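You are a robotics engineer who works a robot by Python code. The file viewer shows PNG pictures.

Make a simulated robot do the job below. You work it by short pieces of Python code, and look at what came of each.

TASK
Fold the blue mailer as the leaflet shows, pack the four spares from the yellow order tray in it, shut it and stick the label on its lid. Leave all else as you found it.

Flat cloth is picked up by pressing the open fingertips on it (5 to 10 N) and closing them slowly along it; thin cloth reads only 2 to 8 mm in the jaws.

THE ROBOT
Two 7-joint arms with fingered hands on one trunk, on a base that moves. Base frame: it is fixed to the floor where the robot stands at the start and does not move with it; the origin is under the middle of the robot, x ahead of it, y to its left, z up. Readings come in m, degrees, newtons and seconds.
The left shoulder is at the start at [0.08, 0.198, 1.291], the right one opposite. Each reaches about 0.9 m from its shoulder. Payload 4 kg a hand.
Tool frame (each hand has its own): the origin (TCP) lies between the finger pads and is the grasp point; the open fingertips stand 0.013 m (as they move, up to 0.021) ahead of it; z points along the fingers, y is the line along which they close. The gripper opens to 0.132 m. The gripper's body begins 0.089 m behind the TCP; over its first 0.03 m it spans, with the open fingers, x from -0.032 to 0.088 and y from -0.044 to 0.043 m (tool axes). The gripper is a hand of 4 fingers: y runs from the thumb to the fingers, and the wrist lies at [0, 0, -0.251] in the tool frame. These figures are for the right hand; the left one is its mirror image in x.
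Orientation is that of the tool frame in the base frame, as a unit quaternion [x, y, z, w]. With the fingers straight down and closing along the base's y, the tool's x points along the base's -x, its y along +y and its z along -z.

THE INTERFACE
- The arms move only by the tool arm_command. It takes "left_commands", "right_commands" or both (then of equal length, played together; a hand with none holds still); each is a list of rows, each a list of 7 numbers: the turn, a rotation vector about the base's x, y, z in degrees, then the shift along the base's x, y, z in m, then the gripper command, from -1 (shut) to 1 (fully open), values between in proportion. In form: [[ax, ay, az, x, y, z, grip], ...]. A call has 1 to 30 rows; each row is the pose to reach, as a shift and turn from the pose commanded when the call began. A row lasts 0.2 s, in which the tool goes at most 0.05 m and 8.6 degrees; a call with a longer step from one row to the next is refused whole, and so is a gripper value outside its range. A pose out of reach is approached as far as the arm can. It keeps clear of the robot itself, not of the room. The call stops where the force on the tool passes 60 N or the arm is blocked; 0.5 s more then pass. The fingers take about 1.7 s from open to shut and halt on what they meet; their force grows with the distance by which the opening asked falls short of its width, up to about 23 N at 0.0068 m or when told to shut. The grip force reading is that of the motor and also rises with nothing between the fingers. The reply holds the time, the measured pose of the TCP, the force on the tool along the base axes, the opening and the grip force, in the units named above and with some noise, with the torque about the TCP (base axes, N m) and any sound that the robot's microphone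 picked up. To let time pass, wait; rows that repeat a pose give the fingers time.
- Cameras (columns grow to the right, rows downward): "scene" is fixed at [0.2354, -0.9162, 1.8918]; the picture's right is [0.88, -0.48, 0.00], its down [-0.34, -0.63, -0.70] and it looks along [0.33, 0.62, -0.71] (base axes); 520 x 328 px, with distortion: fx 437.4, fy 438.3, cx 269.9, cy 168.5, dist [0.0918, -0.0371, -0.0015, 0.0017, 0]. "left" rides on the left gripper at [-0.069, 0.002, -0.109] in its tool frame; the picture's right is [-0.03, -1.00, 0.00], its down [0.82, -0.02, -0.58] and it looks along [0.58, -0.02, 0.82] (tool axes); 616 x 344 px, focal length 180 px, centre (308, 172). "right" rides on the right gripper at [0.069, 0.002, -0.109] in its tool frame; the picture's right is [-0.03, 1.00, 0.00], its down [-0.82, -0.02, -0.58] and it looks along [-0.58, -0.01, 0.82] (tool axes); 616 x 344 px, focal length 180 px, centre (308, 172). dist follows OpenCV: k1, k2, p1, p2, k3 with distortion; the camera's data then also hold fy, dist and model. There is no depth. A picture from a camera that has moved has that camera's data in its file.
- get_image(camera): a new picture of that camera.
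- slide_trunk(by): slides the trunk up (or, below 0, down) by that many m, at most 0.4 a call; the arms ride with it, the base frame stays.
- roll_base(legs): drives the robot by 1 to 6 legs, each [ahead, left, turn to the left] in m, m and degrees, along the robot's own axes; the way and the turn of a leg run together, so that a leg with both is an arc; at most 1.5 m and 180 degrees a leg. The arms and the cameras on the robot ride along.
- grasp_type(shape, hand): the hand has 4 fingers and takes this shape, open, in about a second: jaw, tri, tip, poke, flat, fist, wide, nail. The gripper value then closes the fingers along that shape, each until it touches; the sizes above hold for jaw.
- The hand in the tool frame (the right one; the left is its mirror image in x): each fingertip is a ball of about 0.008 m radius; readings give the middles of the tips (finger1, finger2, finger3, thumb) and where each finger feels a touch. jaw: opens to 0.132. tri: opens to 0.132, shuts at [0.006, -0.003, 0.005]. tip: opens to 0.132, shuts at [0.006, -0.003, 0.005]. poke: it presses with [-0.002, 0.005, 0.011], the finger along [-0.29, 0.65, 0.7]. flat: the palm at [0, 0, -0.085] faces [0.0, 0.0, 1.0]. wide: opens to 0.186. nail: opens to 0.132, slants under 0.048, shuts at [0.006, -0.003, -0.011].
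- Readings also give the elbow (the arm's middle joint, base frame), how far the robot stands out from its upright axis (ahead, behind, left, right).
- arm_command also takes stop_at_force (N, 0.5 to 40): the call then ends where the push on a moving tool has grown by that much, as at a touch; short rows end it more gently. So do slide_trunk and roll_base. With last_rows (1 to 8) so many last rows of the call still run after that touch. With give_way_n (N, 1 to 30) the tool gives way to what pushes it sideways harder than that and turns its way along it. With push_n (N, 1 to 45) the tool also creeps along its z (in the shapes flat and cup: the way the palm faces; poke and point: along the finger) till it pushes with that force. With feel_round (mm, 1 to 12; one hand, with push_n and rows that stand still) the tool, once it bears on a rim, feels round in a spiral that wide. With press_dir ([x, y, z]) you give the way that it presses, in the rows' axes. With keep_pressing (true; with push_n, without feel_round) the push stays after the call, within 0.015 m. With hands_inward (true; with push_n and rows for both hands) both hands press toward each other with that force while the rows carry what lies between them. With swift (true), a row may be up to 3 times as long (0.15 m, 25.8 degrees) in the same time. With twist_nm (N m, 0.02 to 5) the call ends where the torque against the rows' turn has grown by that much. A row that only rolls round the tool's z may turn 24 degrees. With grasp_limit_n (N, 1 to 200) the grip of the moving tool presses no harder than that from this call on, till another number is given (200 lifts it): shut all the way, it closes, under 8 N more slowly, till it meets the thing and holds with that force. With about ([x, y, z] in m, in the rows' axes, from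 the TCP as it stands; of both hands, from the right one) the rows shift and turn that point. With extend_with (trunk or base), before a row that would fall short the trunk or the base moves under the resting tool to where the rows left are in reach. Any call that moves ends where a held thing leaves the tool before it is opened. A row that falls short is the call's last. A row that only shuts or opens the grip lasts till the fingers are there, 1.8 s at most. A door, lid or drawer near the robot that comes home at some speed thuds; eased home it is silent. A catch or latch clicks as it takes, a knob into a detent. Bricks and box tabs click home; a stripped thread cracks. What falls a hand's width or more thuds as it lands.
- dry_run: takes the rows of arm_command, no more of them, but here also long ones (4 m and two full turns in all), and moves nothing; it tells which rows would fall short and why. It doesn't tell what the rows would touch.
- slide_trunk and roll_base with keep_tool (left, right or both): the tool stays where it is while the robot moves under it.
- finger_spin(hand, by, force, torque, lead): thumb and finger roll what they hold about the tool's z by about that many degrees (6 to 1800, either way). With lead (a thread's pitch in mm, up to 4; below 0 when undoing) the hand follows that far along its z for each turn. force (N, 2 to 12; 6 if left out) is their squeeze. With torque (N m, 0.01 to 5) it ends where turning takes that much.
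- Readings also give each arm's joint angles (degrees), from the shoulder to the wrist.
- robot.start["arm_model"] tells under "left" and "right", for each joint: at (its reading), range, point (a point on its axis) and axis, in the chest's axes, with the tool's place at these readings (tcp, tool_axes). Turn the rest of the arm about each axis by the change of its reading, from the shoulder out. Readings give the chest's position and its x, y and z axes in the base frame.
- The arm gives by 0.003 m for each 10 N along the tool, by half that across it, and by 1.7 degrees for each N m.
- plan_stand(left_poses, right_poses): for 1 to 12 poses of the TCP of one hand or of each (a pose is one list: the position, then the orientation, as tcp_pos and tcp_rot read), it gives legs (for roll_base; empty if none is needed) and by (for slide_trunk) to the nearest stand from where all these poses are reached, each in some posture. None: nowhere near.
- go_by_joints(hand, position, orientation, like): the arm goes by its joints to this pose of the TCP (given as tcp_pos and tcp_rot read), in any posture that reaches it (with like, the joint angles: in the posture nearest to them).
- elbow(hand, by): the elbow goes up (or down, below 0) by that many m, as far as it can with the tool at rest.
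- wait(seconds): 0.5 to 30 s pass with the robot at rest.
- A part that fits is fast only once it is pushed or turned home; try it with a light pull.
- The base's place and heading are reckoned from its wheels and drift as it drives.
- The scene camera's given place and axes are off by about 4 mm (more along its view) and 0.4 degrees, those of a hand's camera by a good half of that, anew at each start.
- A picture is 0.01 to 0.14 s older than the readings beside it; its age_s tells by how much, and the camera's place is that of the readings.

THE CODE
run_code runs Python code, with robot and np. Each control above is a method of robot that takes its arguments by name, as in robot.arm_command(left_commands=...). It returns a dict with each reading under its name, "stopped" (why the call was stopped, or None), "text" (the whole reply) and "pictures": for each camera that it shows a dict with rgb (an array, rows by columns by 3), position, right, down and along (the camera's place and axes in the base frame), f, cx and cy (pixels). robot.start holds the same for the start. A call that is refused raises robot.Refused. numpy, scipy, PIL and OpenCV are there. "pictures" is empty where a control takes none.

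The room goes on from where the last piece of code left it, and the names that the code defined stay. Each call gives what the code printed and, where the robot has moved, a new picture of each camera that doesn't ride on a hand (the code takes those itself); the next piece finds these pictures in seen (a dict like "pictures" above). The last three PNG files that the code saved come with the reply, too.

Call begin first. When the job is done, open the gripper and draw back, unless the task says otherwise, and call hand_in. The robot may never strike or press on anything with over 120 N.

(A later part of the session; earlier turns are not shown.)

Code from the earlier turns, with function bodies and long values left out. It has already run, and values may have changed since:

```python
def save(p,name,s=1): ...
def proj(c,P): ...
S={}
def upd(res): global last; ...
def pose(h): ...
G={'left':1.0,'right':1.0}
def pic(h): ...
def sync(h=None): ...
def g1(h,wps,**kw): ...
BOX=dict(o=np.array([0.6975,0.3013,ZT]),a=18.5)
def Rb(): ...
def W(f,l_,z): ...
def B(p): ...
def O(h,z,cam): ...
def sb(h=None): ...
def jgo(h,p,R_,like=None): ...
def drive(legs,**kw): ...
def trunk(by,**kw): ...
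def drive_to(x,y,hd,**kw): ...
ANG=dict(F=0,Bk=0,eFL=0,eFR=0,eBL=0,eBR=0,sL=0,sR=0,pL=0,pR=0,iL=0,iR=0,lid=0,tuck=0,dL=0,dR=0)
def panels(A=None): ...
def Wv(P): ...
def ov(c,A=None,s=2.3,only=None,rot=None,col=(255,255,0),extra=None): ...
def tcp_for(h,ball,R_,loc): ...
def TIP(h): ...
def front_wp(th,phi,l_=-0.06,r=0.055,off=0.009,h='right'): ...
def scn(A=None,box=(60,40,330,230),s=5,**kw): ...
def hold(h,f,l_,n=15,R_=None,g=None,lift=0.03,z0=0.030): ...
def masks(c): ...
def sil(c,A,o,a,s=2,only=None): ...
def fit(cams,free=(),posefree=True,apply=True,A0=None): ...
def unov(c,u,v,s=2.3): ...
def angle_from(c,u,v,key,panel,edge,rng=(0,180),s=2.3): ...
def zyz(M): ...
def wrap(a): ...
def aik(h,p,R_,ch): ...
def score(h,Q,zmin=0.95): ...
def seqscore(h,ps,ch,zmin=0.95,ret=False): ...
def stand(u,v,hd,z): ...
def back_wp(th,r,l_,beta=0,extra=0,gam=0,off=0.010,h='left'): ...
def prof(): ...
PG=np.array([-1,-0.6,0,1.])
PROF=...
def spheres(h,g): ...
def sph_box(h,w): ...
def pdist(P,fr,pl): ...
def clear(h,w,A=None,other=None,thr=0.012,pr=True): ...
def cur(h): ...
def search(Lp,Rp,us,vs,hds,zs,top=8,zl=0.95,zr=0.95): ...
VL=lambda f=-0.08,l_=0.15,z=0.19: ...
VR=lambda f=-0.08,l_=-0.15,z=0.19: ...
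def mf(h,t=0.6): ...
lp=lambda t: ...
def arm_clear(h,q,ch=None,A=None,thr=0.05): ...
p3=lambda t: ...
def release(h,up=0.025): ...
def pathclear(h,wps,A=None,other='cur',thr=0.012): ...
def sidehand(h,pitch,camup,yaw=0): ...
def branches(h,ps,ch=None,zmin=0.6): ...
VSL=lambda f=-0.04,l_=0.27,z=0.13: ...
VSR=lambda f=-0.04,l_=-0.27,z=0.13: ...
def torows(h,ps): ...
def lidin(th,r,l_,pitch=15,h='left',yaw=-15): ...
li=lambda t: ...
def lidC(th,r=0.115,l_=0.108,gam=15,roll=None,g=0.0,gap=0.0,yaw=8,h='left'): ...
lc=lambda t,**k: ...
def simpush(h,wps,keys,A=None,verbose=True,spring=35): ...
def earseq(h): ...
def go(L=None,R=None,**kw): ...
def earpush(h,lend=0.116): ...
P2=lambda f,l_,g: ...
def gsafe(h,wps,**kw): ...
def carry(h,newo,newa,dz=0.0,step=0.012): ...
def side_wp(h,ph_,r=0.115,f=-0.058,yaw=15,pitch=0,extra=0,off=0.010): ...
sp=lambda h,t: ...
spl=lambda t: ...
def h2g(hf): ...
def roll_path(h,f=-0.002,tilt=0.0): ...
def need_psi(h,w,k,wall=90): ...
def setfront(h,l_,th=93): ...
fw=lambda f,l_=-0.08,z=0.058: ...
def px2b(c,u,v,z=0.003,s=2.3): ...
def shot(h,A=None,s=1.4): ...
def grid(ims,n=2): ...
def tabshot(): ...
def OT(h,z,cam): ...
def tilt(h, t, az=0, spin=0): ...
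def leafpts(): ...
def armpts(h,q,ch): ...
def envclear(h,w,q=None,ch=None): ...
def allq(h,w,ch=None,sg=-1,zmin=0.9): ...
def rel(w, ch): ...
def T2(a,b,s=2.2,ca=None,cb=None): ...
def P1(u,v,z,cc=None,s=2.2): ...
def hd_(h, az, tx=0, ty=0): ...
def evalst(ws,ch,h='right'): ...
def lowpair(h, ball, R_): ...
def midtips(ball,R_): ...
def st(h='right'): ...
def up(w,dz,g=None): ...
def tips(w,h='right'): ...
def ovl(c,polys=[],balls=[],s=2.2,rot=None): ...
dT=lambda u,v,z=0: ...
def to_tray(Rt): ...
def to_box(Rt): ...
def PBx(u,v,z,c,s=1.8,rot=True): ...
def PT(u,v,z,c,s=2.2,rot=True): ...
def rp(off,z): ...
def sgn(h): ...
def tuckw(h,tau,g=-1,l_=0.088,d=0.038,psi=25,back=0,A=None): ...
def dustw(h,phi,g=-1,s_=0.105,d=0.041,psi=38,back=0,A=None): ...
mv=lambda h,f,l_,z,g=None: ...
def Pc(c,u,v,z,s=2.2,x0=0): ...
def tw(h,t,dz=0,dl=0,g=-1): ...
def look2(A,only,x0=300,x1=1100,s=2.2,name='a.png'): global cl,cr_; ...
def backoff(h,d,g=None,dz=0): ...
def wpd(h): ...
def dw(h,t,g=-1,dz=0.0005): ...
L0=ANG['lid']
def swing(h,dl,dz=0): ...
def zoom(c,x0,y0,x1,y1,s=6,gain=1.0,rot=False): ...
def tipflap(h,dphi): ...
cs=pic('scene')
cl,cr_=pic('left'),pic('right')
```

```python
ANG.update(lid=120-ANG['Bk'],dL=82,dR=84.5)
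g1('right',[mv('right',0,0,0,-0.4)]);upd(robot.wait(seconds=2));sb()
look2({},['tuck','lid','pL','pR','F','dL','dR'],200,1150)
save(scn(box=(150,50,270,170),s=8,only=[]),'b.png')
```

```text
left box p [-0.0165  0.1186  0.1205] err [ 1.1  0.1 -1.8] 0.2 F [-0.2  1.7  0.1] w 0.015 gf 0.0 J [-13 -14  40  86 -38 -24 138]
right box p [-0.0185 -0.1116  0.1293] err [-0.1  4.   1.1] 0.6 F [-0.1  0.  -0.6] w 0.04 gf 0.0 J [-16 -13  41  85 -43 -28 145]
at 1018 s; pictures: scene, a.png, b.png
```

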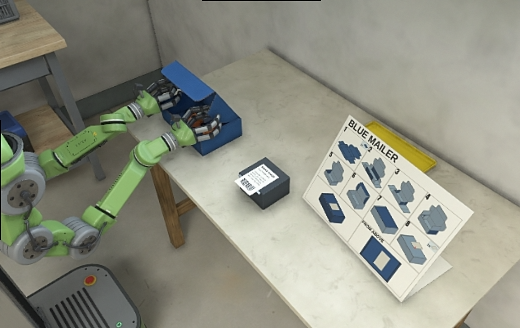

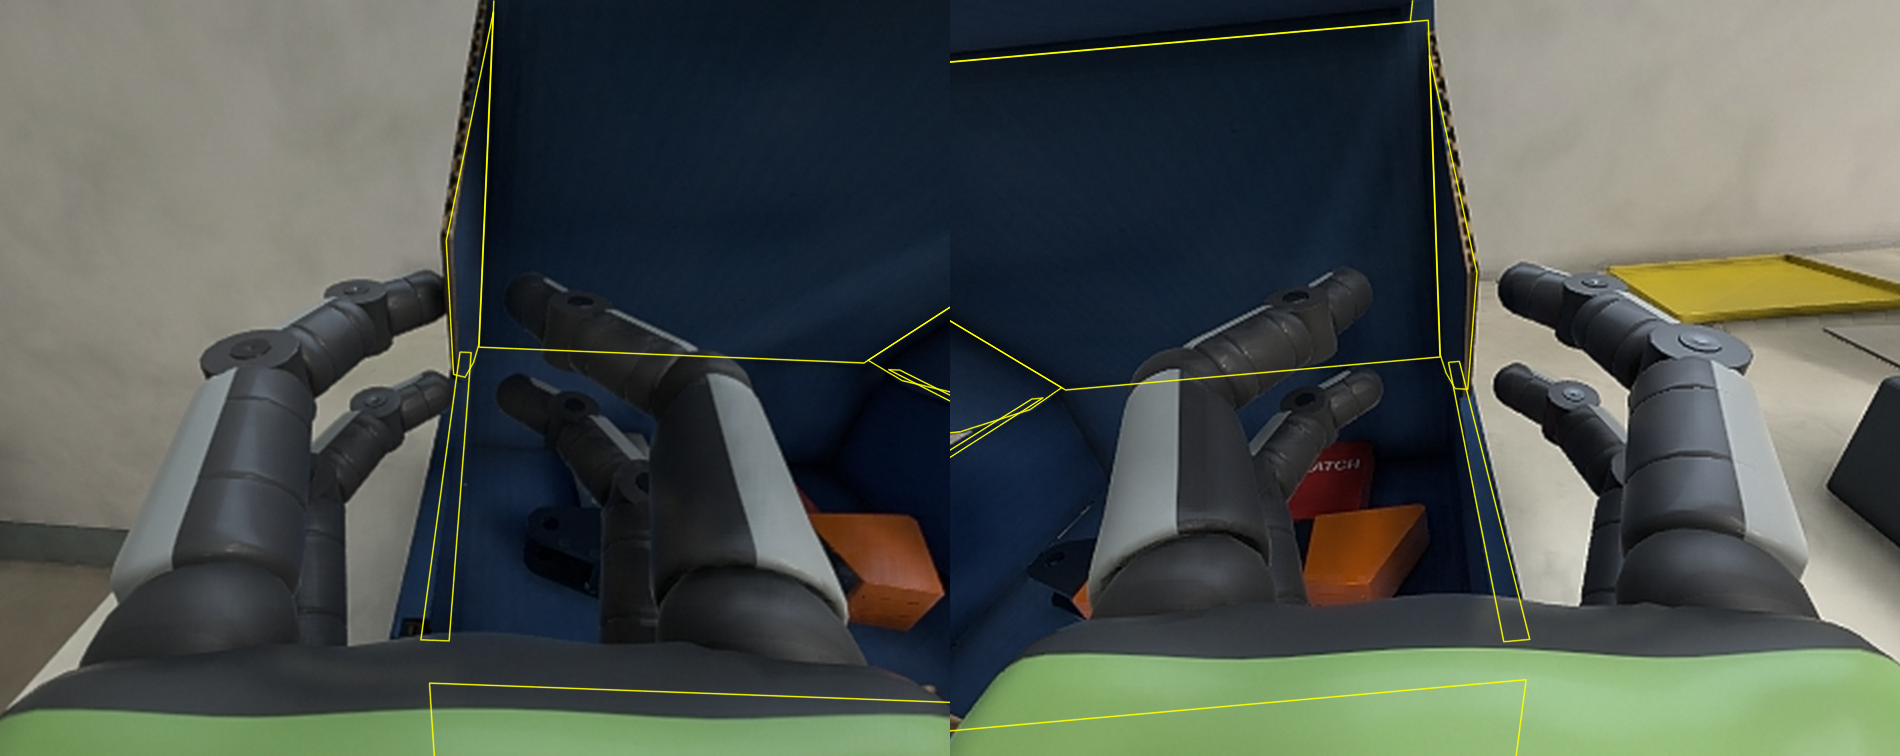

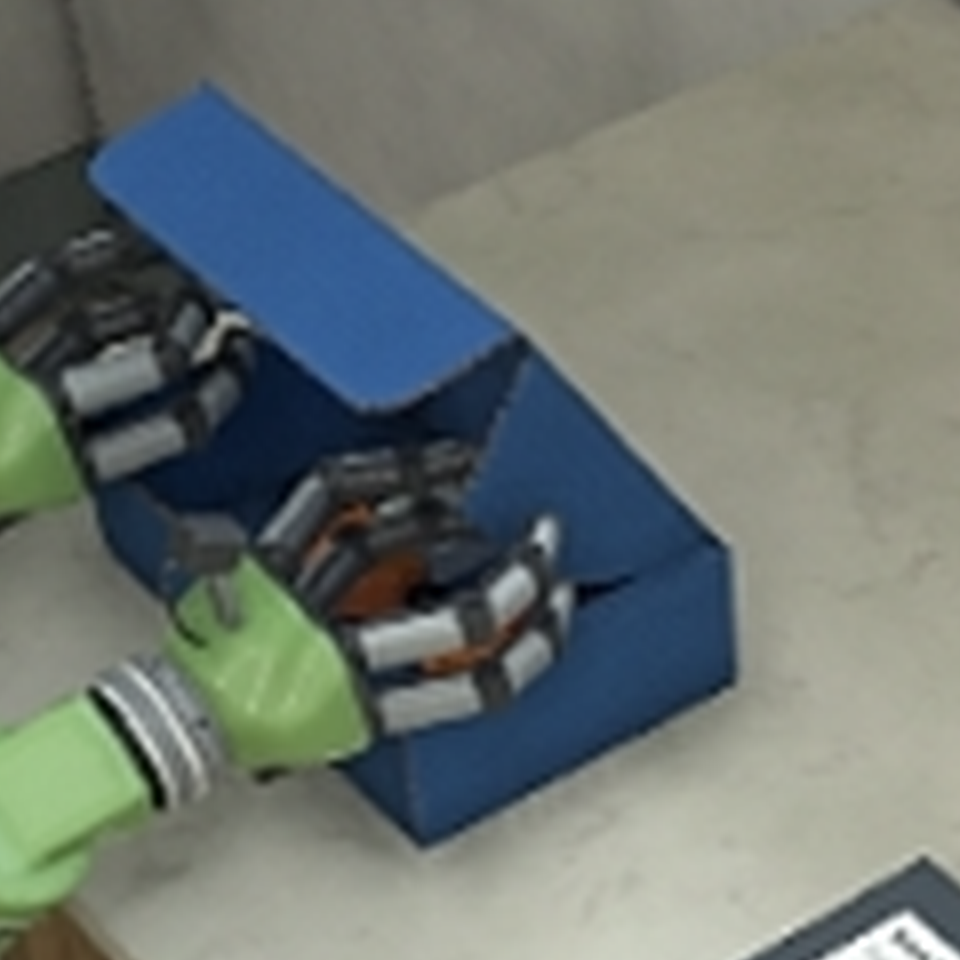

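```python
sync()
GP=np.interp(np.linspace(-1,1,201),PG,PROF[:,6])
def g_for(half): return float(np.interp(half,GP,np.linspace(-1,1,201)))
def ridge(al,tau,a=0.03,d=0.035,l_=-0.01,gap=0.0,h='right',lift=0.0):
    P=panels({'lid':180-al-ANG['Bk'],'tuck':tau});Lf=P['lid'][0];Tf=P['tuck'][0]
    U=Tf[0]-Lf[2]*a-Lf[3]*(0.0095+gap);Lw=Tf[0]+Tf[2]*d-Tf[3]*(0.0095+gap)
    y=U-Lw;half=np.linalg.norm(y)/2;y/=2*half;z=np.array([y[2],0,-y[0]])
    R_=O(h,z,[0,1 if h=='right' else -1,0])
    return (Wv((U+Lw)/2-z*(0.005+lift)+[0,l_,0]),R_,g_for(half))
for al,tau in ((60,67),(45,67),(30,67),(30,90),(30,107),(18,105)):
    w=ridge(al,tau);zz=Rb().inv().apply(w[1].apply([0,0,1]));r=allq('right',w,None,-1,0.5)
    print(al,tau,B(w[0]).round(3),round(w[2],2),'pitch',round(np.degrees(np.arctan2(-zz[2],zz[0]))),None if r is None else (r[0].round(),round(r[1])),clear('right',w,{'lid':180-al-ANG['Bk'],'tuck':tau},cur('left'),0.015))
print(S['chest position'],B(np.array(S['chest position'])))
```

```text
60 67 [ 0.005 -0.01   0.216] -0.22 pitch 114 None {'lid': (-1, 'fing'), 'tuck': (0, 'fing')}
45 67 [-0.028 -0.01   0.189] -0.22 pitch 99 None {'lid': (-1, 'fing'), 'tuck': (0, 'fing')}
30 67 [-0.053 -0.01   0.154] -0.22 pitch 84 (array([ -20.,   54.,   48.,   18.,   61., -152.,   82.]), 12) {'lid': (0, 'fing'), 'tuck': (-1, 'fing')}
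30 90 [-0.051 -0.01   0.148] -0.29 pitch 72 (array([ -21.,   36.,   63.,   27.,   47., -139.,   71.]), 25) {'lid': (0, 'fing'), 'tuck': (-1, 'fing')}
30 107 [-0.047 -0.01   0.144] -0.37 pitch 62 (array([ -23.,   27.,   61.,   44.,   39., -134.,   67.]), 30) {'lid': (0, 'fing'), 'tuck': (-1, 'fing'), 'other': (31, 'cam', 'cam')}
18 105 [-0.059 -0.01   0.114] -0.36 pitch 51 (array([ -25.,   15.,   53.,   69.,   28., -124.,   60.]), 40) {'F': (8, 'fing'), 'lid': (0, 'fing'), 'tuck': (-1, 'fing'), 'other': (1, 'cam', 'cam')}
[-0.0798, 0.1339, 1.1605] [-0.7002  0.001   0.3105]
at 1018 s; pictures: none, as the robot has not moved
```

```python
g1('left',[mv('left',0,0,0,-0.4)]);upd(robot.wait(seconds=3));sb()
look2({},['tuck','lid','pL','pR','F','dL','dR'],200,1150)
```

```text
left box p [-0.0165  0.1186  0.1205] err [0. 0. 0.] 0.1 F [ 0.1 -0.2  0.7] w 0.0394 gf 0.0 J [-13 -14  40  86 -38 -24 138]
right box p [-0.0185 -0.1116  0.1293] err [0. 0. 0.] 0.0 F [-0.4 -0.   0.8] w 0.04 gf 0.0 J [-16 -13  41  85 -43 -28 145]
at 1022 s; pictures: scene, a.png
```

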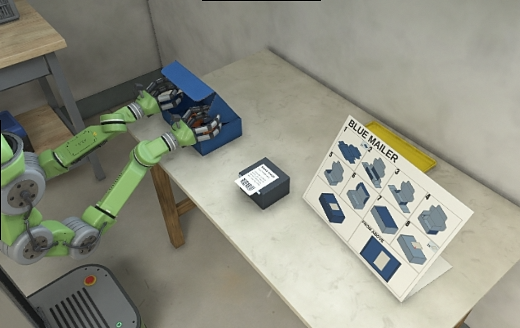

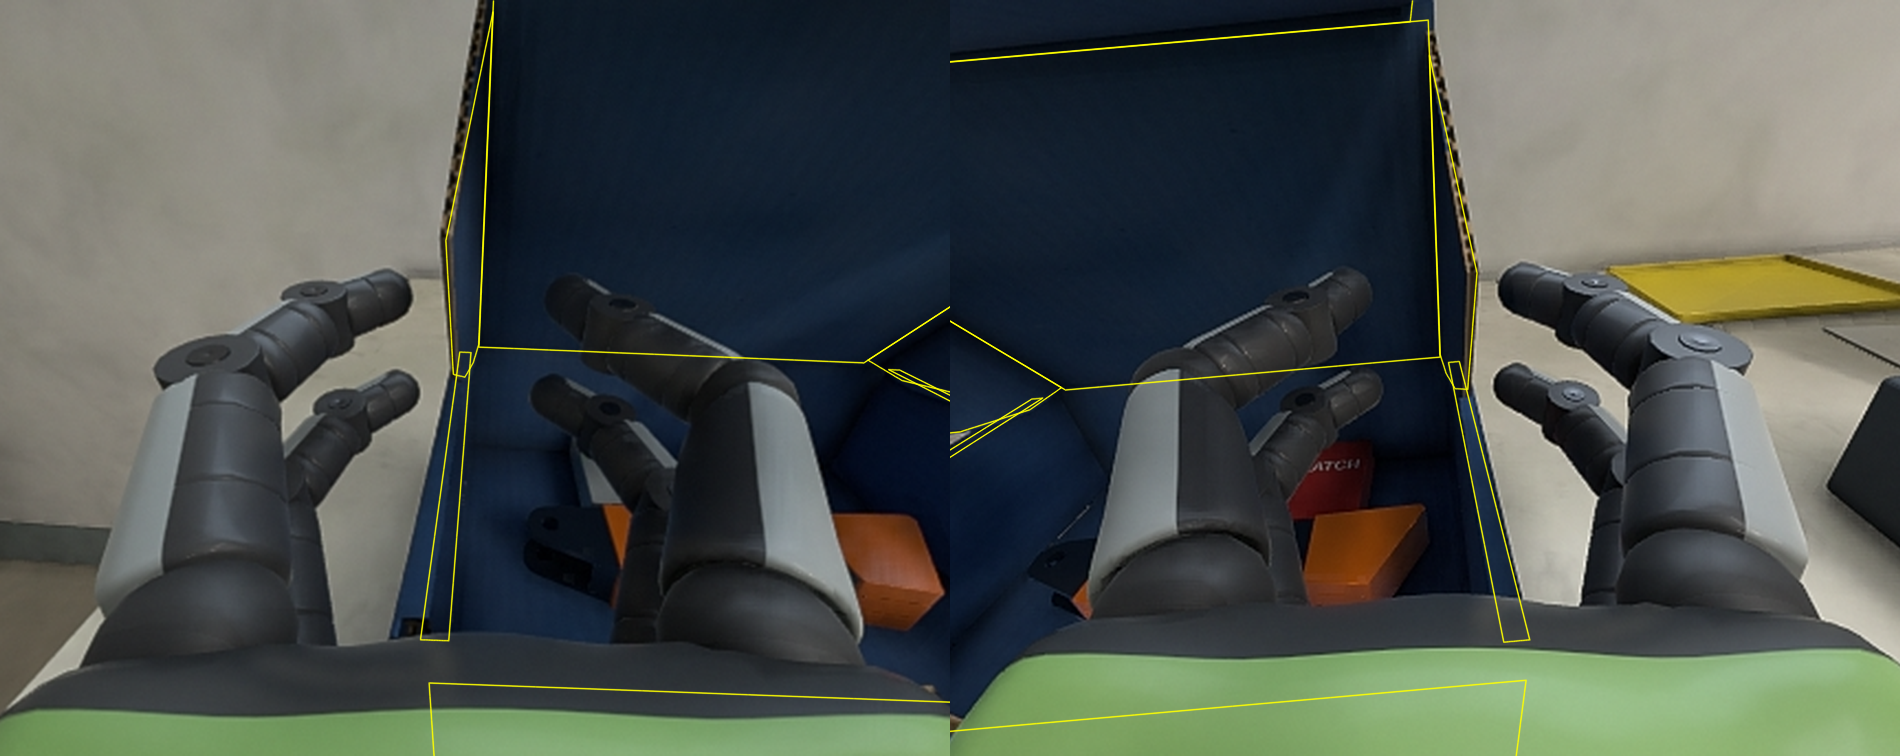

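```python
drive([[-0.12,0,0]]);trunk(0.25);sb()
def ridge2(al,tau,pitch,a=0.036,d=0.038,l_=-0.005,g=None,lift=0.0,h='right'):
    w=ridge(al,tau,a,d,l_);g=w[2] if g is None else g;half=np.interp(g,PG,PROF[:,6])
    Tf=panels({'lid':180-al-ANG['Bk'],'tuck':tau})['tuck'][0];Lw=Tf[0]+Tf[2]*d-Tf[3]*0.0095
    p=np.radians(pitch);z=np.array([np.cos(p),0,-np.sin(p)]);y=np.array([np.sin(p),0,np.cos(p)])
    return (Wv(Lw+y*half-z*0.005+[0,l_,lift]),O(h,z,[0,1,0]),g)
p=W(-0.60,0,0);chs=(np.array([p[0],p[1],S['chest position'][2]]),Rb().as_matrix())
wR=ridge2(60,67,80,lift=0.04);wL=(W(-0.085,0.20,0.11),sidehand('left',35,1,0),1)
for h,w in (('right',wR),('left',wL),('right',ridge(18,105,0.036,0.038)),('right',ridge(30,67,0.036,0.038))):
    r=allq(h,w,chs);print(h,B(w[0]).round(3),r[0].round(),round(r[1]),clear(h,w,None,None,0.03))
```

```text
base [-0.1966, 0.1086, 12.3]
left box p [-0.1352  0.1185  0.3708] err [0. 0. 0.] 0.0 F [ 0.6 -0.7 -0.2] w 0.0395 gf 0.0 J [-13 -14  41  86 -38 -24 137]
right box p [-0.1354 -0.1114  0.3781] err [0. 0. 0.] 0.0 F [ 0.1 -0.  -0.5] w 0.04 gf 0.1 J [-16 -13  42  84 -43 -28 145]
right [ 0.005 -0.005  0.275] [ -22.   21.   64.   31.   47. -136.   71.] 28 {}
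left [-0.085  0.2    0.11 ] [  26.   10.   44.   31.  102. -136.   31.] 28 {}
right [-0.056 -0.01   0.112] [-31. -15.  43.  78.   8. -89.  57.] 51 {'F': (6, 'fing'), 'tuck': (6, 'fing')}
right [-0.052 -0.01   0.152] [ -23.    6.   59.   41.   44. -128.   68.] 36 {'lid': (4, 'fing'), 'tuck': (-9, 'fing')}
at 1027 s; pictures: scene
```

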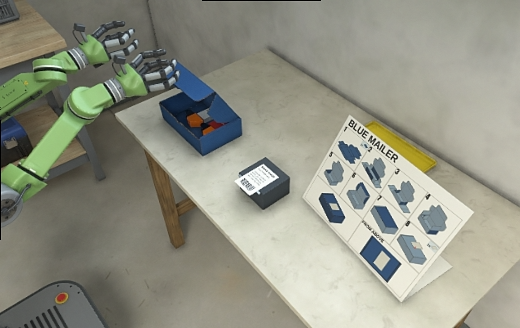

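```python
drive([[-0.15,0,0]])
for h,w in (('left',(wL[0]+Rb().apply([0,0.03,0.02]),wL[1])),('right',up(wR,0.02))):
    r=allq(h,w,chs);w2=rel(w,chs);jgo(h,w2[0],w2[1],r[0])
go(L=[mv('left',0,0,0,1)],R=[mv('right',0,0,0,wR[2])])
p=W(-0.60,0,0);drive_to(p[0],p[1],BOX['a']);sb()
look2({},None,100,1250,name='a.png')
save(scn(box=(120,10,330,180),s=5),'b.png')
```

```text
base [-0.3396, 0.0745, 12.1]
base [0.0174, 0.161, 13.5]
left box p [-0.0858  0.2414  0.129 ] err [0. 0. 0.] 0.0 F [ 0.5 -0.2  0.3] w 0.1319 gf 0.1 J [  29   10   50   25  105 -142   33]
right box p [0.0081 0.01   0.2953] err [0. 0. 0.] 0.0 F [ 0.5  0.1 -0.1] w 0.059 gf 0.1 J [ -22   22   67   30   50 -140   74]
at 1041 s; pictures: scene, b.png
```

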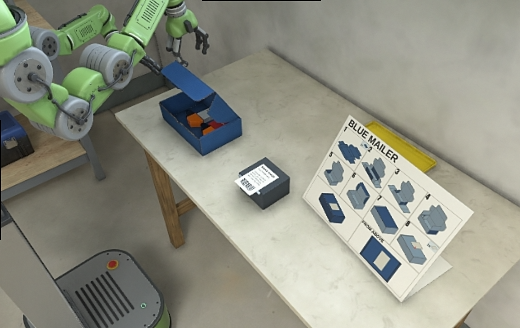

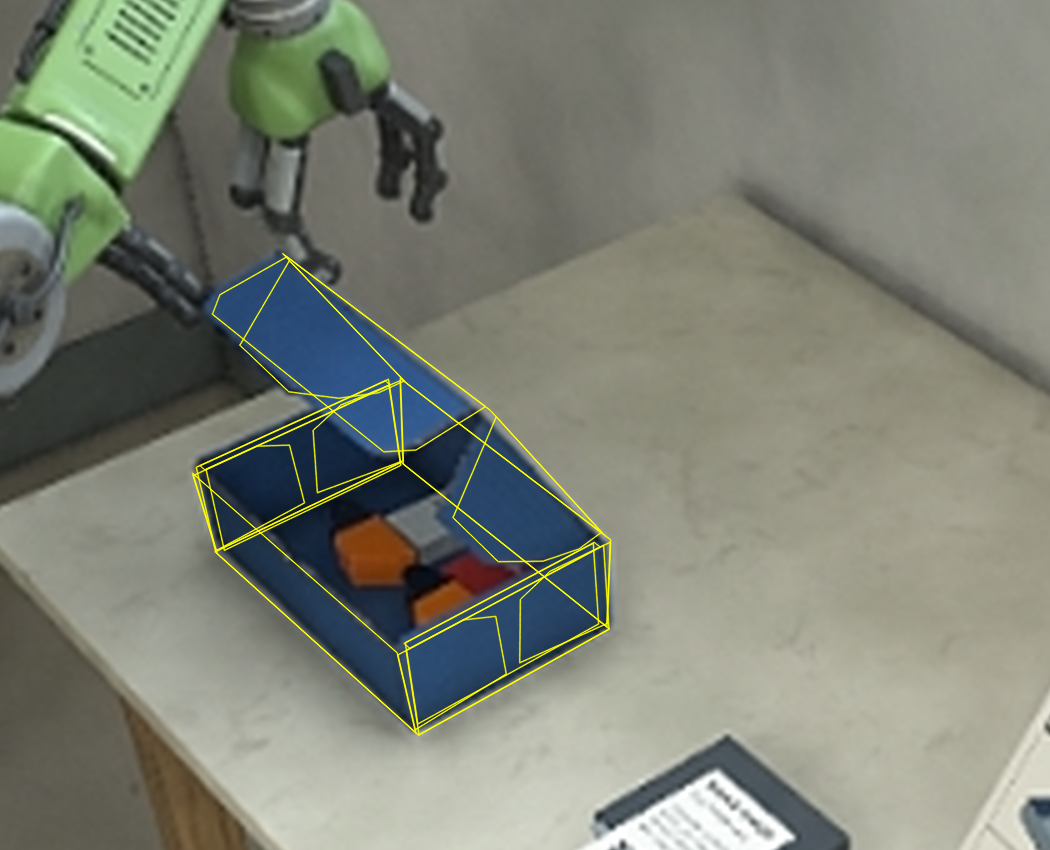

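```python
sync();go(L=[wL],R=[ridge2(60,67,80,lift=0.04)])
cl,cr_=pic('left'),pic('right')
fit([cl,cr_],free=('Bk','lid','tuck','F'),A0={'Bk':89,'lid':32})
save(grid([ov(cl,s=1.9),ov(cr_,s=1.9)],1),'a.png')
```

```text
fit 6862 -> 2270 shift [0.0075 0.005 ] da -1.4 {'Bk': np.float64(89.0), 'lid': np.float64(32.0), 'tuck': np.float64(65.2), 'F': np.float64(85.0)} table uv [ 0.221 -0.268] a 11.2
at 1042 s; pictures: scene, a.png
```

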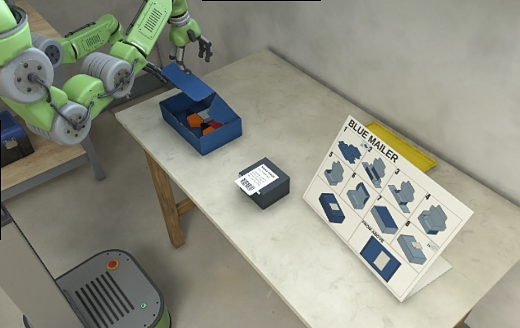

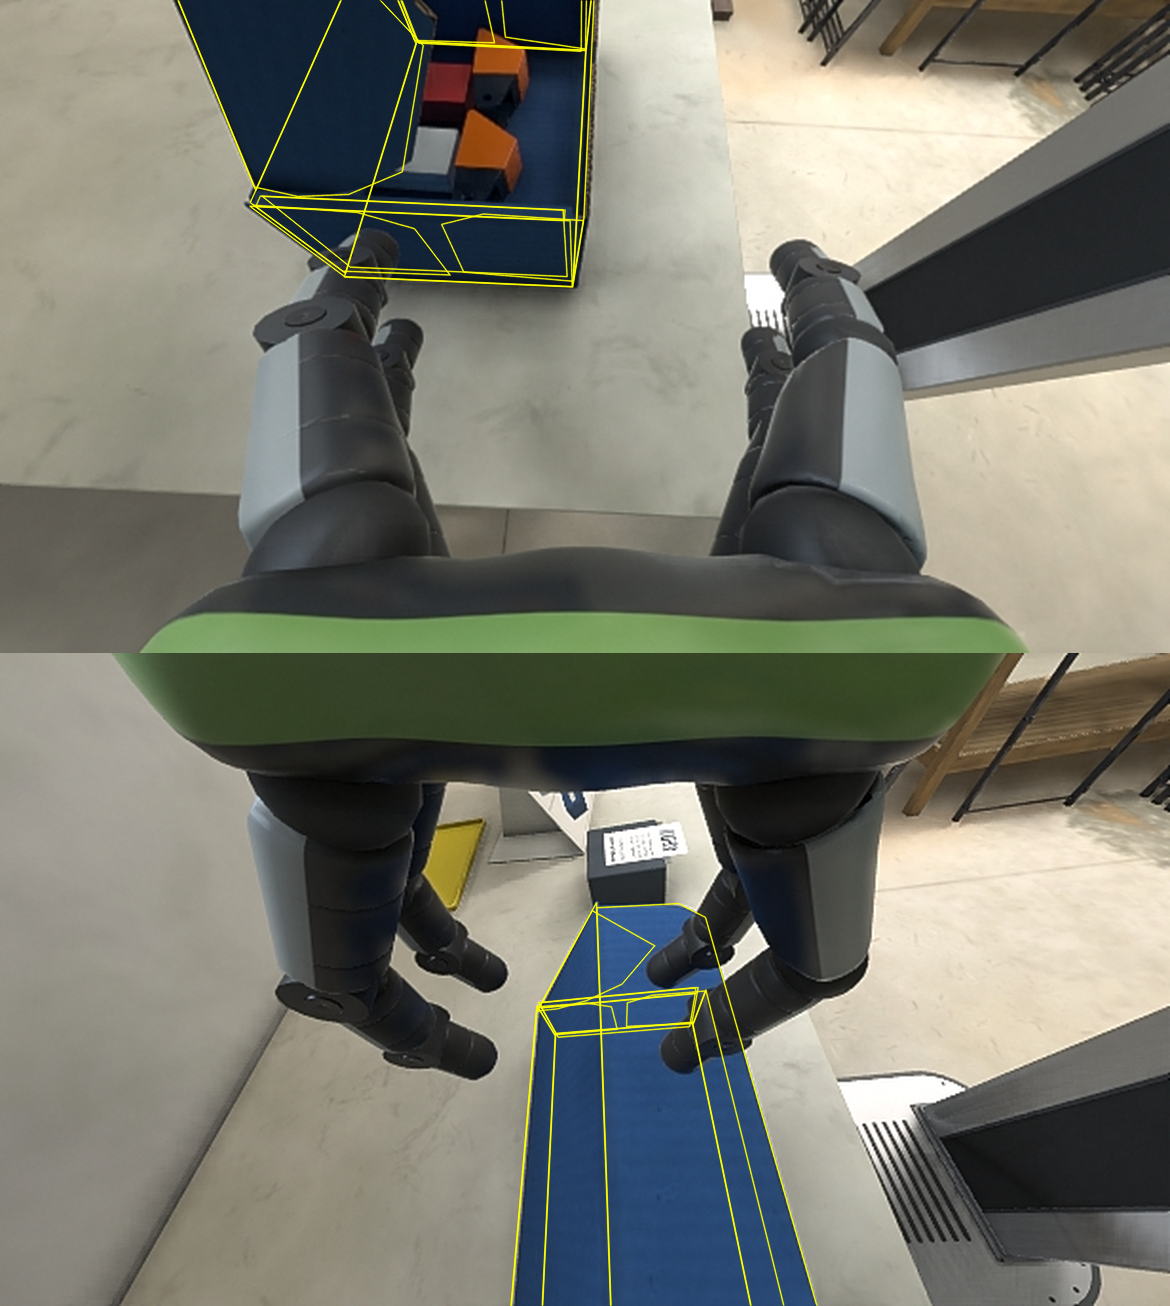

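```python
g0=ridge(30,65,0.036,0.038)[2];print(g0)
go(L=[(W(-0.085,0.21,0.125),sidehand('left',30,1,0),1)],R=[ridge2(59,65,80,g=g0,lift=0.006)],step=0.012)
g1('right',[ridge2(al,65,80,g=g0) for al in (59,55,50,45)],step=0.004,stop_at_force=8);sb('right');print(mf('right'),last.get('right_touch'))
A={'lid':135-ANG['Bk'],'dL':88,'dR':88}
def look3(A,only=['tuck','lid','F','dL','pL'],name='a.png'):
    global cl,cr_
    cl,cr_=pic('left'),pic('right');save(grid([ov(cl,A,s=3,only=only)[0:620,300:1200],ov(cr_,A,s=3,only=only)[400:1020,550:1450]],1),name)
look3(A);save(scn(A,box=(150,50,270,170),s=7,only=[]),'b.png')
```

```text
-0.10531985889939227
right box p [-0.0339 -0.0066  0.2007] err [ 2.  -1.6 -0.1] 0.2 F [-0.5 -0.2  2.1] w 0.0589 gf 0.0 J [ -22    5   66   41   42 -129   70]
[-0.6 -0.   2.2] [None, None, [-0.0188, -0.038, 0.0156], None]
at 1047 s; pictures: scene, a.png, b.png
```

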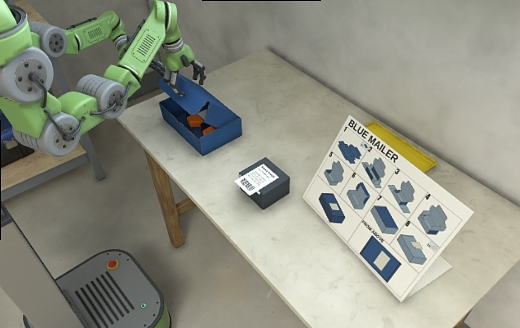

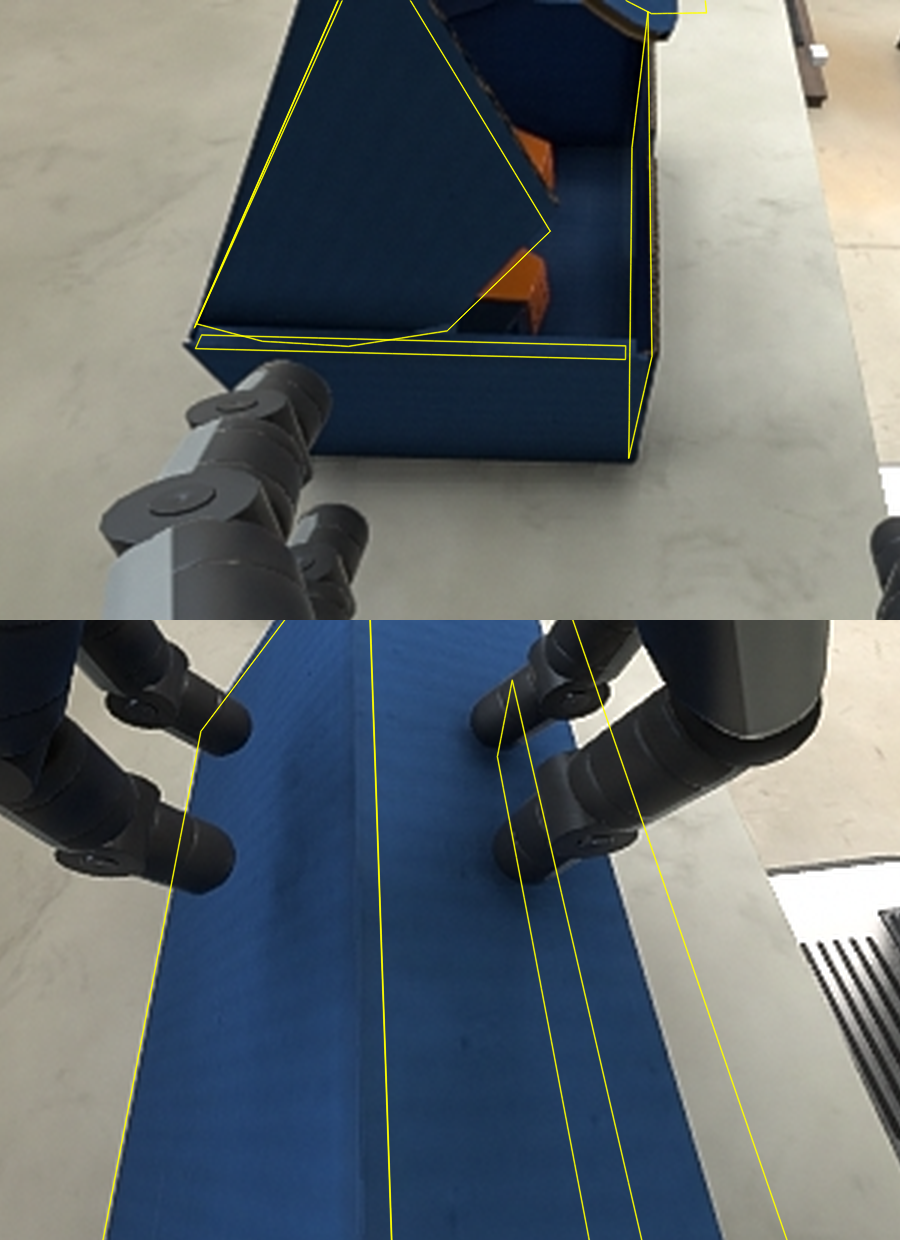

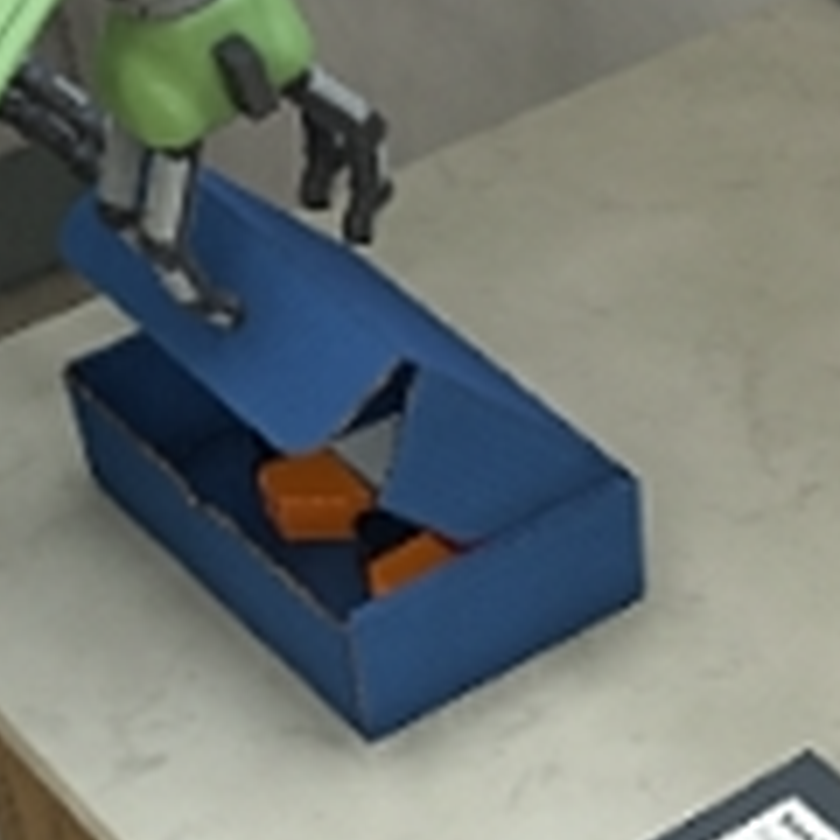

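```python
ANG.update(dL=88,dR=88)
fit([cl,cr_],free=('lid','tuck'),A0={'lid':131-ANG['Bk'],'tuck':80},posefree=False)
print(180-ANG['lid']-ANG['Bk'],ANG['tuck'])
def balls(h='right'):
    p,R_=pose(h);return B(p+R_.apply(np.array(S[h+'_fingertips'])))
def onpanel(k,P,A=None):
    fr=panels(A)[k][0];return np.stack([(P-fr[0])@fr[2],-(P-fr[0])@fr[3]],1).round(4)
print(onpanel('tuck',balls()),onpanel('lid',balls()))
look3({})
```

```text
fit 2424 -> 732 shift [0. 0.] da 0.0 {'lid': np.float64(43.5), 'tuck': np.float64(76.2)} table uv [ 0.221 -0.268] a 11.2
47.5 76.25
[[-0.0277 -0.011 ]
 [-0.0281 -0.0112]
 [ 0.0422  0.0118]
 [ 0.0417  0.0127]] [[ 0.1478  0.0243]
 [ 0.1475  0.0247]
 [ 0.1865 -0.0382]
 [ 0.1872 -0.0375]]
at 1047 s; pictures: a.png
```

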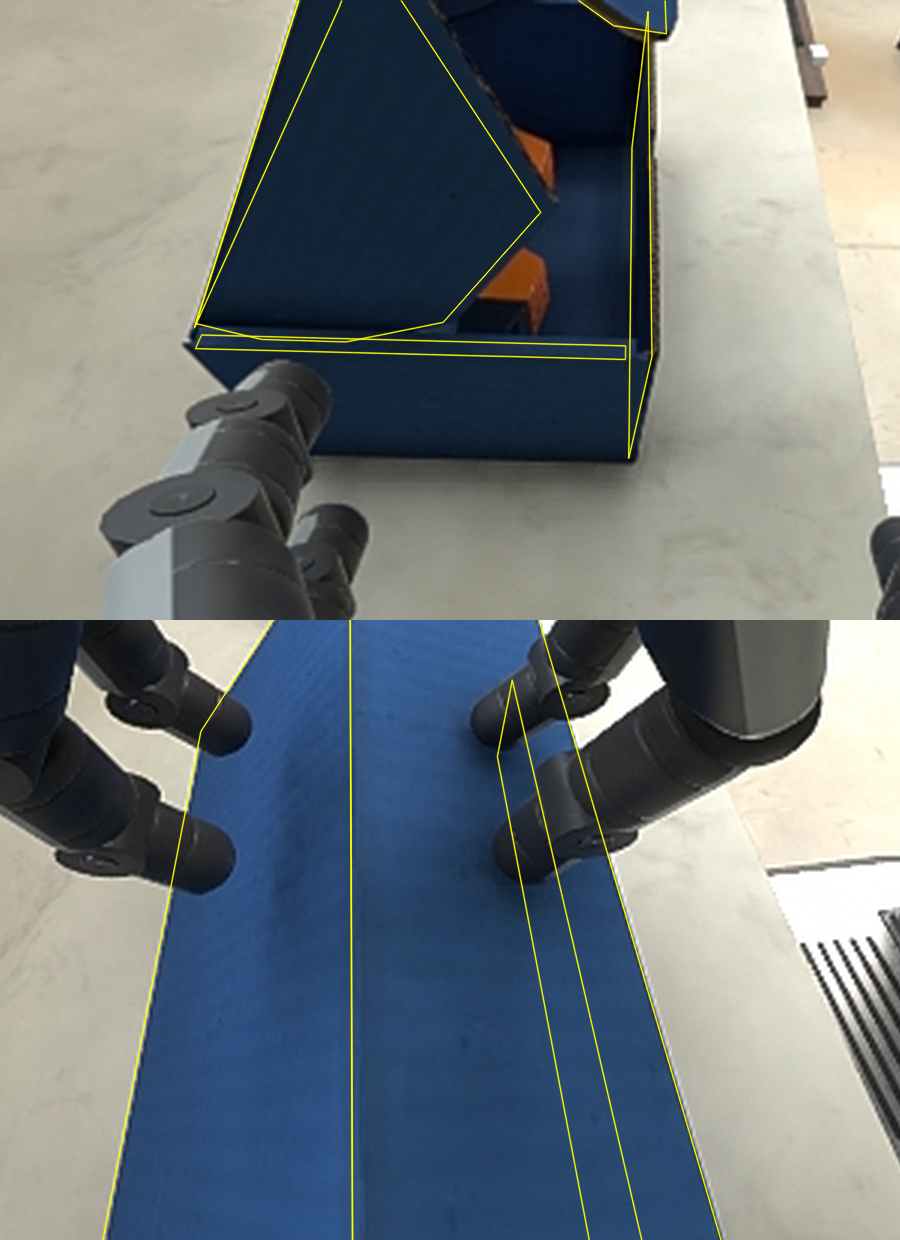

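```python
def ridge3(al,tau,pitch,g,d=0.042,l_=-0.005,off=0.012):
    half=np.interp(g,PG,PROF[:,6])
    Tf=panels({'lid':180-al-ANG['Bk'],'tuck':tau})['tuck'][0];Lw=Tf[0]+Tf[2]*d-Tf[3]*off
    p=np.radians(pitch);z=np.array([np.cos(p),0,-np.sin(p)]);y=np.array([np.sin(p),0,np.cos(p)])
    return (Wv(Lw+y*half-z*0.005+[0,l_,0]),O('right',z,[0,1,0]),g)
def pitchof(w): zz=Rb().inv().apply(w[1].apply([0,0,1]));return np.degrees(np.arctan2(-zz[2],zz[0]))
for al,tau,a in ((32,88,0.036),(32,88,0.033),(29,106,0.036),(29,106,0.04),(18,105,0.04)):
    w=ridge(al,tau,a,0.042,gap=0.0025);print(al,tau,a,round(w[2],3),round(pitchof(w),1))
sync('right')
w=ridge(32,88,0.031,0.042,gap=0.0025);print(w[2],pitchof(w))
wps=[ridge3(43,79,79,g0),ridge3(38,83,77,g0),ridge3(32,88,pitchof(w),g0)]
for w_,(al,tau) in zip(wps,((43,79),(38,83),(32,88))):
    P=B(tips(w_));print(onpanel('lid',P,{'lid':180-al-ANG['Bk'],'tuck':tau})[[0,1]].tolist())
g1('right',wps,step=0.004,astep=2,stop_at_force=10);sb('right');print(mf('right'),last.get('right_touch'))
A={'lid':148-ANG['Bk'],'tuck':88};cl,cr_=pic('left'),pic('right')
fit([cl,cr_],free=('lid','tuck'),A0=A,posefree=True);print(180-ANG['lid']-ANG['Bk'],ANG['tuck']);print(onpanel('tuck',balls())[2:],onpanel('lid',balls())[:2])
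look3({})
```

```text
32 88 0.036 -0.101 74.7
32 88 0.033 -0.13 72.9
29 106 0.036 -0.196 61.9
29 106 0.04 -0.164 64.7
18 105 0.04 -0.157 54.2
-0.1485098578894913 71.6972992837666
[[0.1421, 0.0198], [0.1848, -0.0389]]
[[0.1363, 0.0162], [0.182, -0.0402]]
[[0.1321, 0.0143], [0.1785, -0.0416]]
right box p [-0.0558 -0.0034  0.1524] err [-0.1  1.6 -0.1] 0.3 F [-1.2  0.4  2.2] w 0.0588 gf 0.1 J [ -26   -9   64   55   29 -114   64]
[-1.4  0.1  1.6] [None, None, [-0.0173, -0.0346, 0.012], [0.0195, -0.0337, 0.0108]]
fit 1802 -> 1158 shift [-0.     -0.0005] da 0.2 {'lid': np.float64(56.0), 'tuck': np.float64(88.0)} table uv [ 0.221 -0.268] a 11.4
35.0 88.0
[[0.0517 0.0092]
 [0.0511 0.0099]] [[0.1325 0.0079]
 [0.1324 0.008 ]]
at 1052 s; pictures: scene, a.png
```

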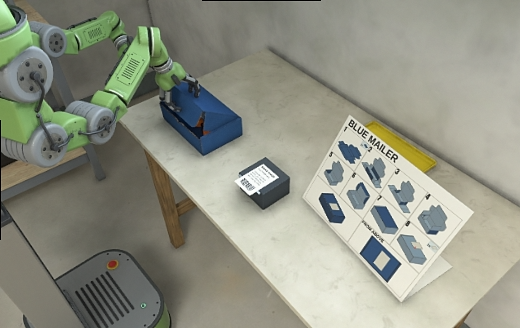

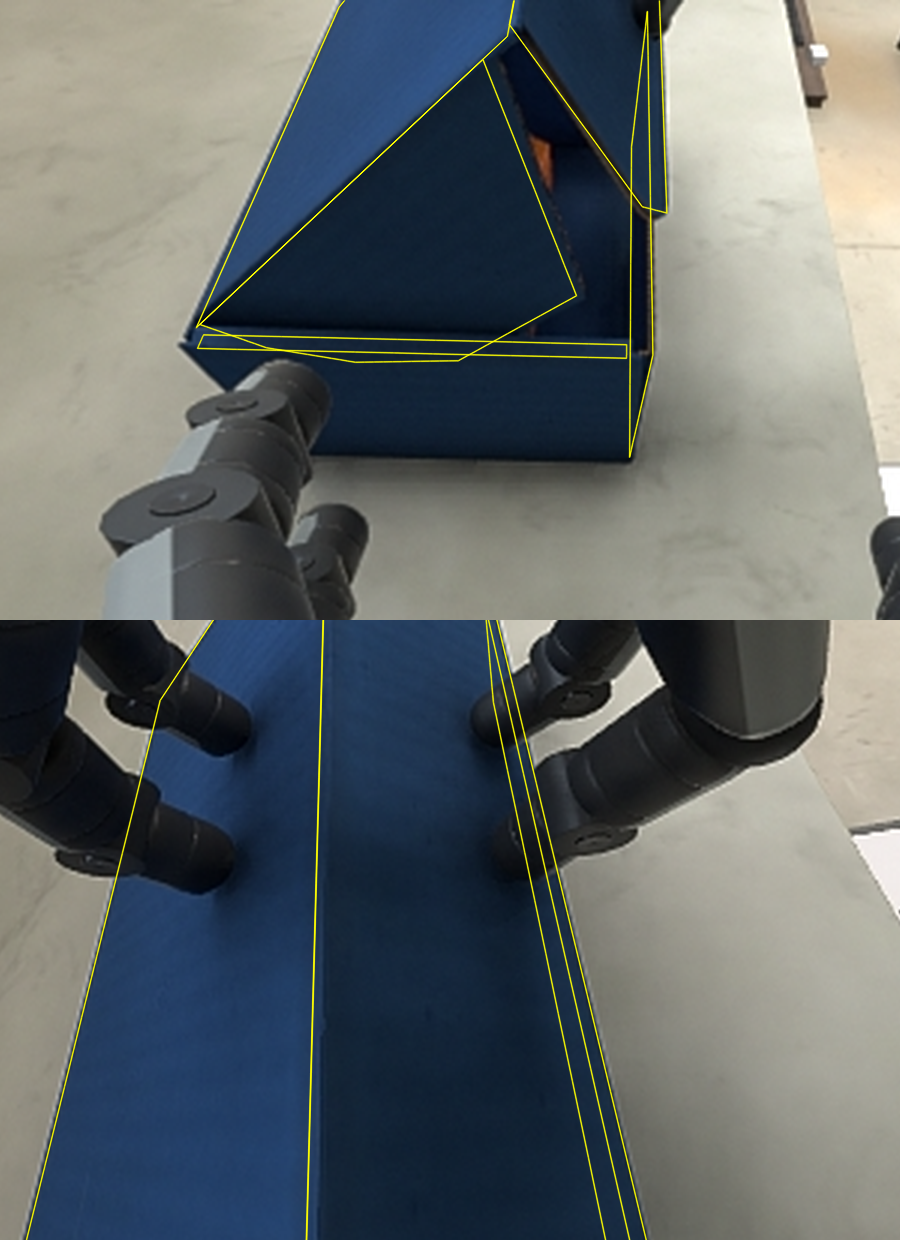

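```python
ANG['lid']+=ANG['Bk']-87.5;ANG['Bk']=87.5
w1=ridge(33,90,0.034,0.050,l_=-0.004,gap=0.001);w2=ridge(30,103,0.034,0.050,l_=-0.004,gap=0.001)
print(B(pose('right')[0]),pitchof(cur('right')),G['right']);print(B(w1[0]),pitchof(w1),w1[2]);print(B(w2[0]),pitchof(w2),w2[2])
g1('right',[w2],step=0.002,astep=1.2,stop_at_force=10);upd(robot.wait(seconds=0.5));sb('right');print(mf('right'),last.get('right_touch'))
A={'lid':150-ANG['Bk'],'tuck':102};cl,cr_=pic('left'),pic('right')
fit([cl,cr_],free=('Bk','lid','tuck'),A0=A,posefree=True);print(180-ANG['lid']-ANG['Bk'],ANG['tuck']);print(onpanel('tuck',balls())[2:],onpanel('lid',balls())[:2])
look3({})
```

```text
[-0.0555 -0.0028  0.1524] 71.66895271160386 -0.10531985889939227
[-0.0542 -0.004   0.1485] 69.33586456689191 -0.06995339648490097
[-0.0537 -0.004   0.1373] 58.174096912637566 -0.14489422618129216
right box p [-0.0534 -0.0033  0.1376] err [0.3 0.7 0.3] 0.2 F [-1.8  1.3  1.2] w 0.0568 gf 0.0 J [-30 -18  58  68  14 -98  60]
[-1.2 -0.5  1.8] [None, [-0.018, 0.0295, 0.0089], [-0.0181, -0.0362, 0.0141], [0.0187, -0.0322, 0.012]]
fit 6858 -> 1479 shift [0.013 0.002] da 0.0 {'Bk': np.float64(87.5), 'lid': np.float64(62.5), 'tuck': np.float64(88.5)} table uv [ 0.234 -0.266] a 11.4
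30.0 88.5
[[0.0588 0.009 ]
 [0.0594 0.0093]] [[0.1416 0.0061]
 [0.1414 0.0055]]
at 1056 s; pictures: scene, a.png
```

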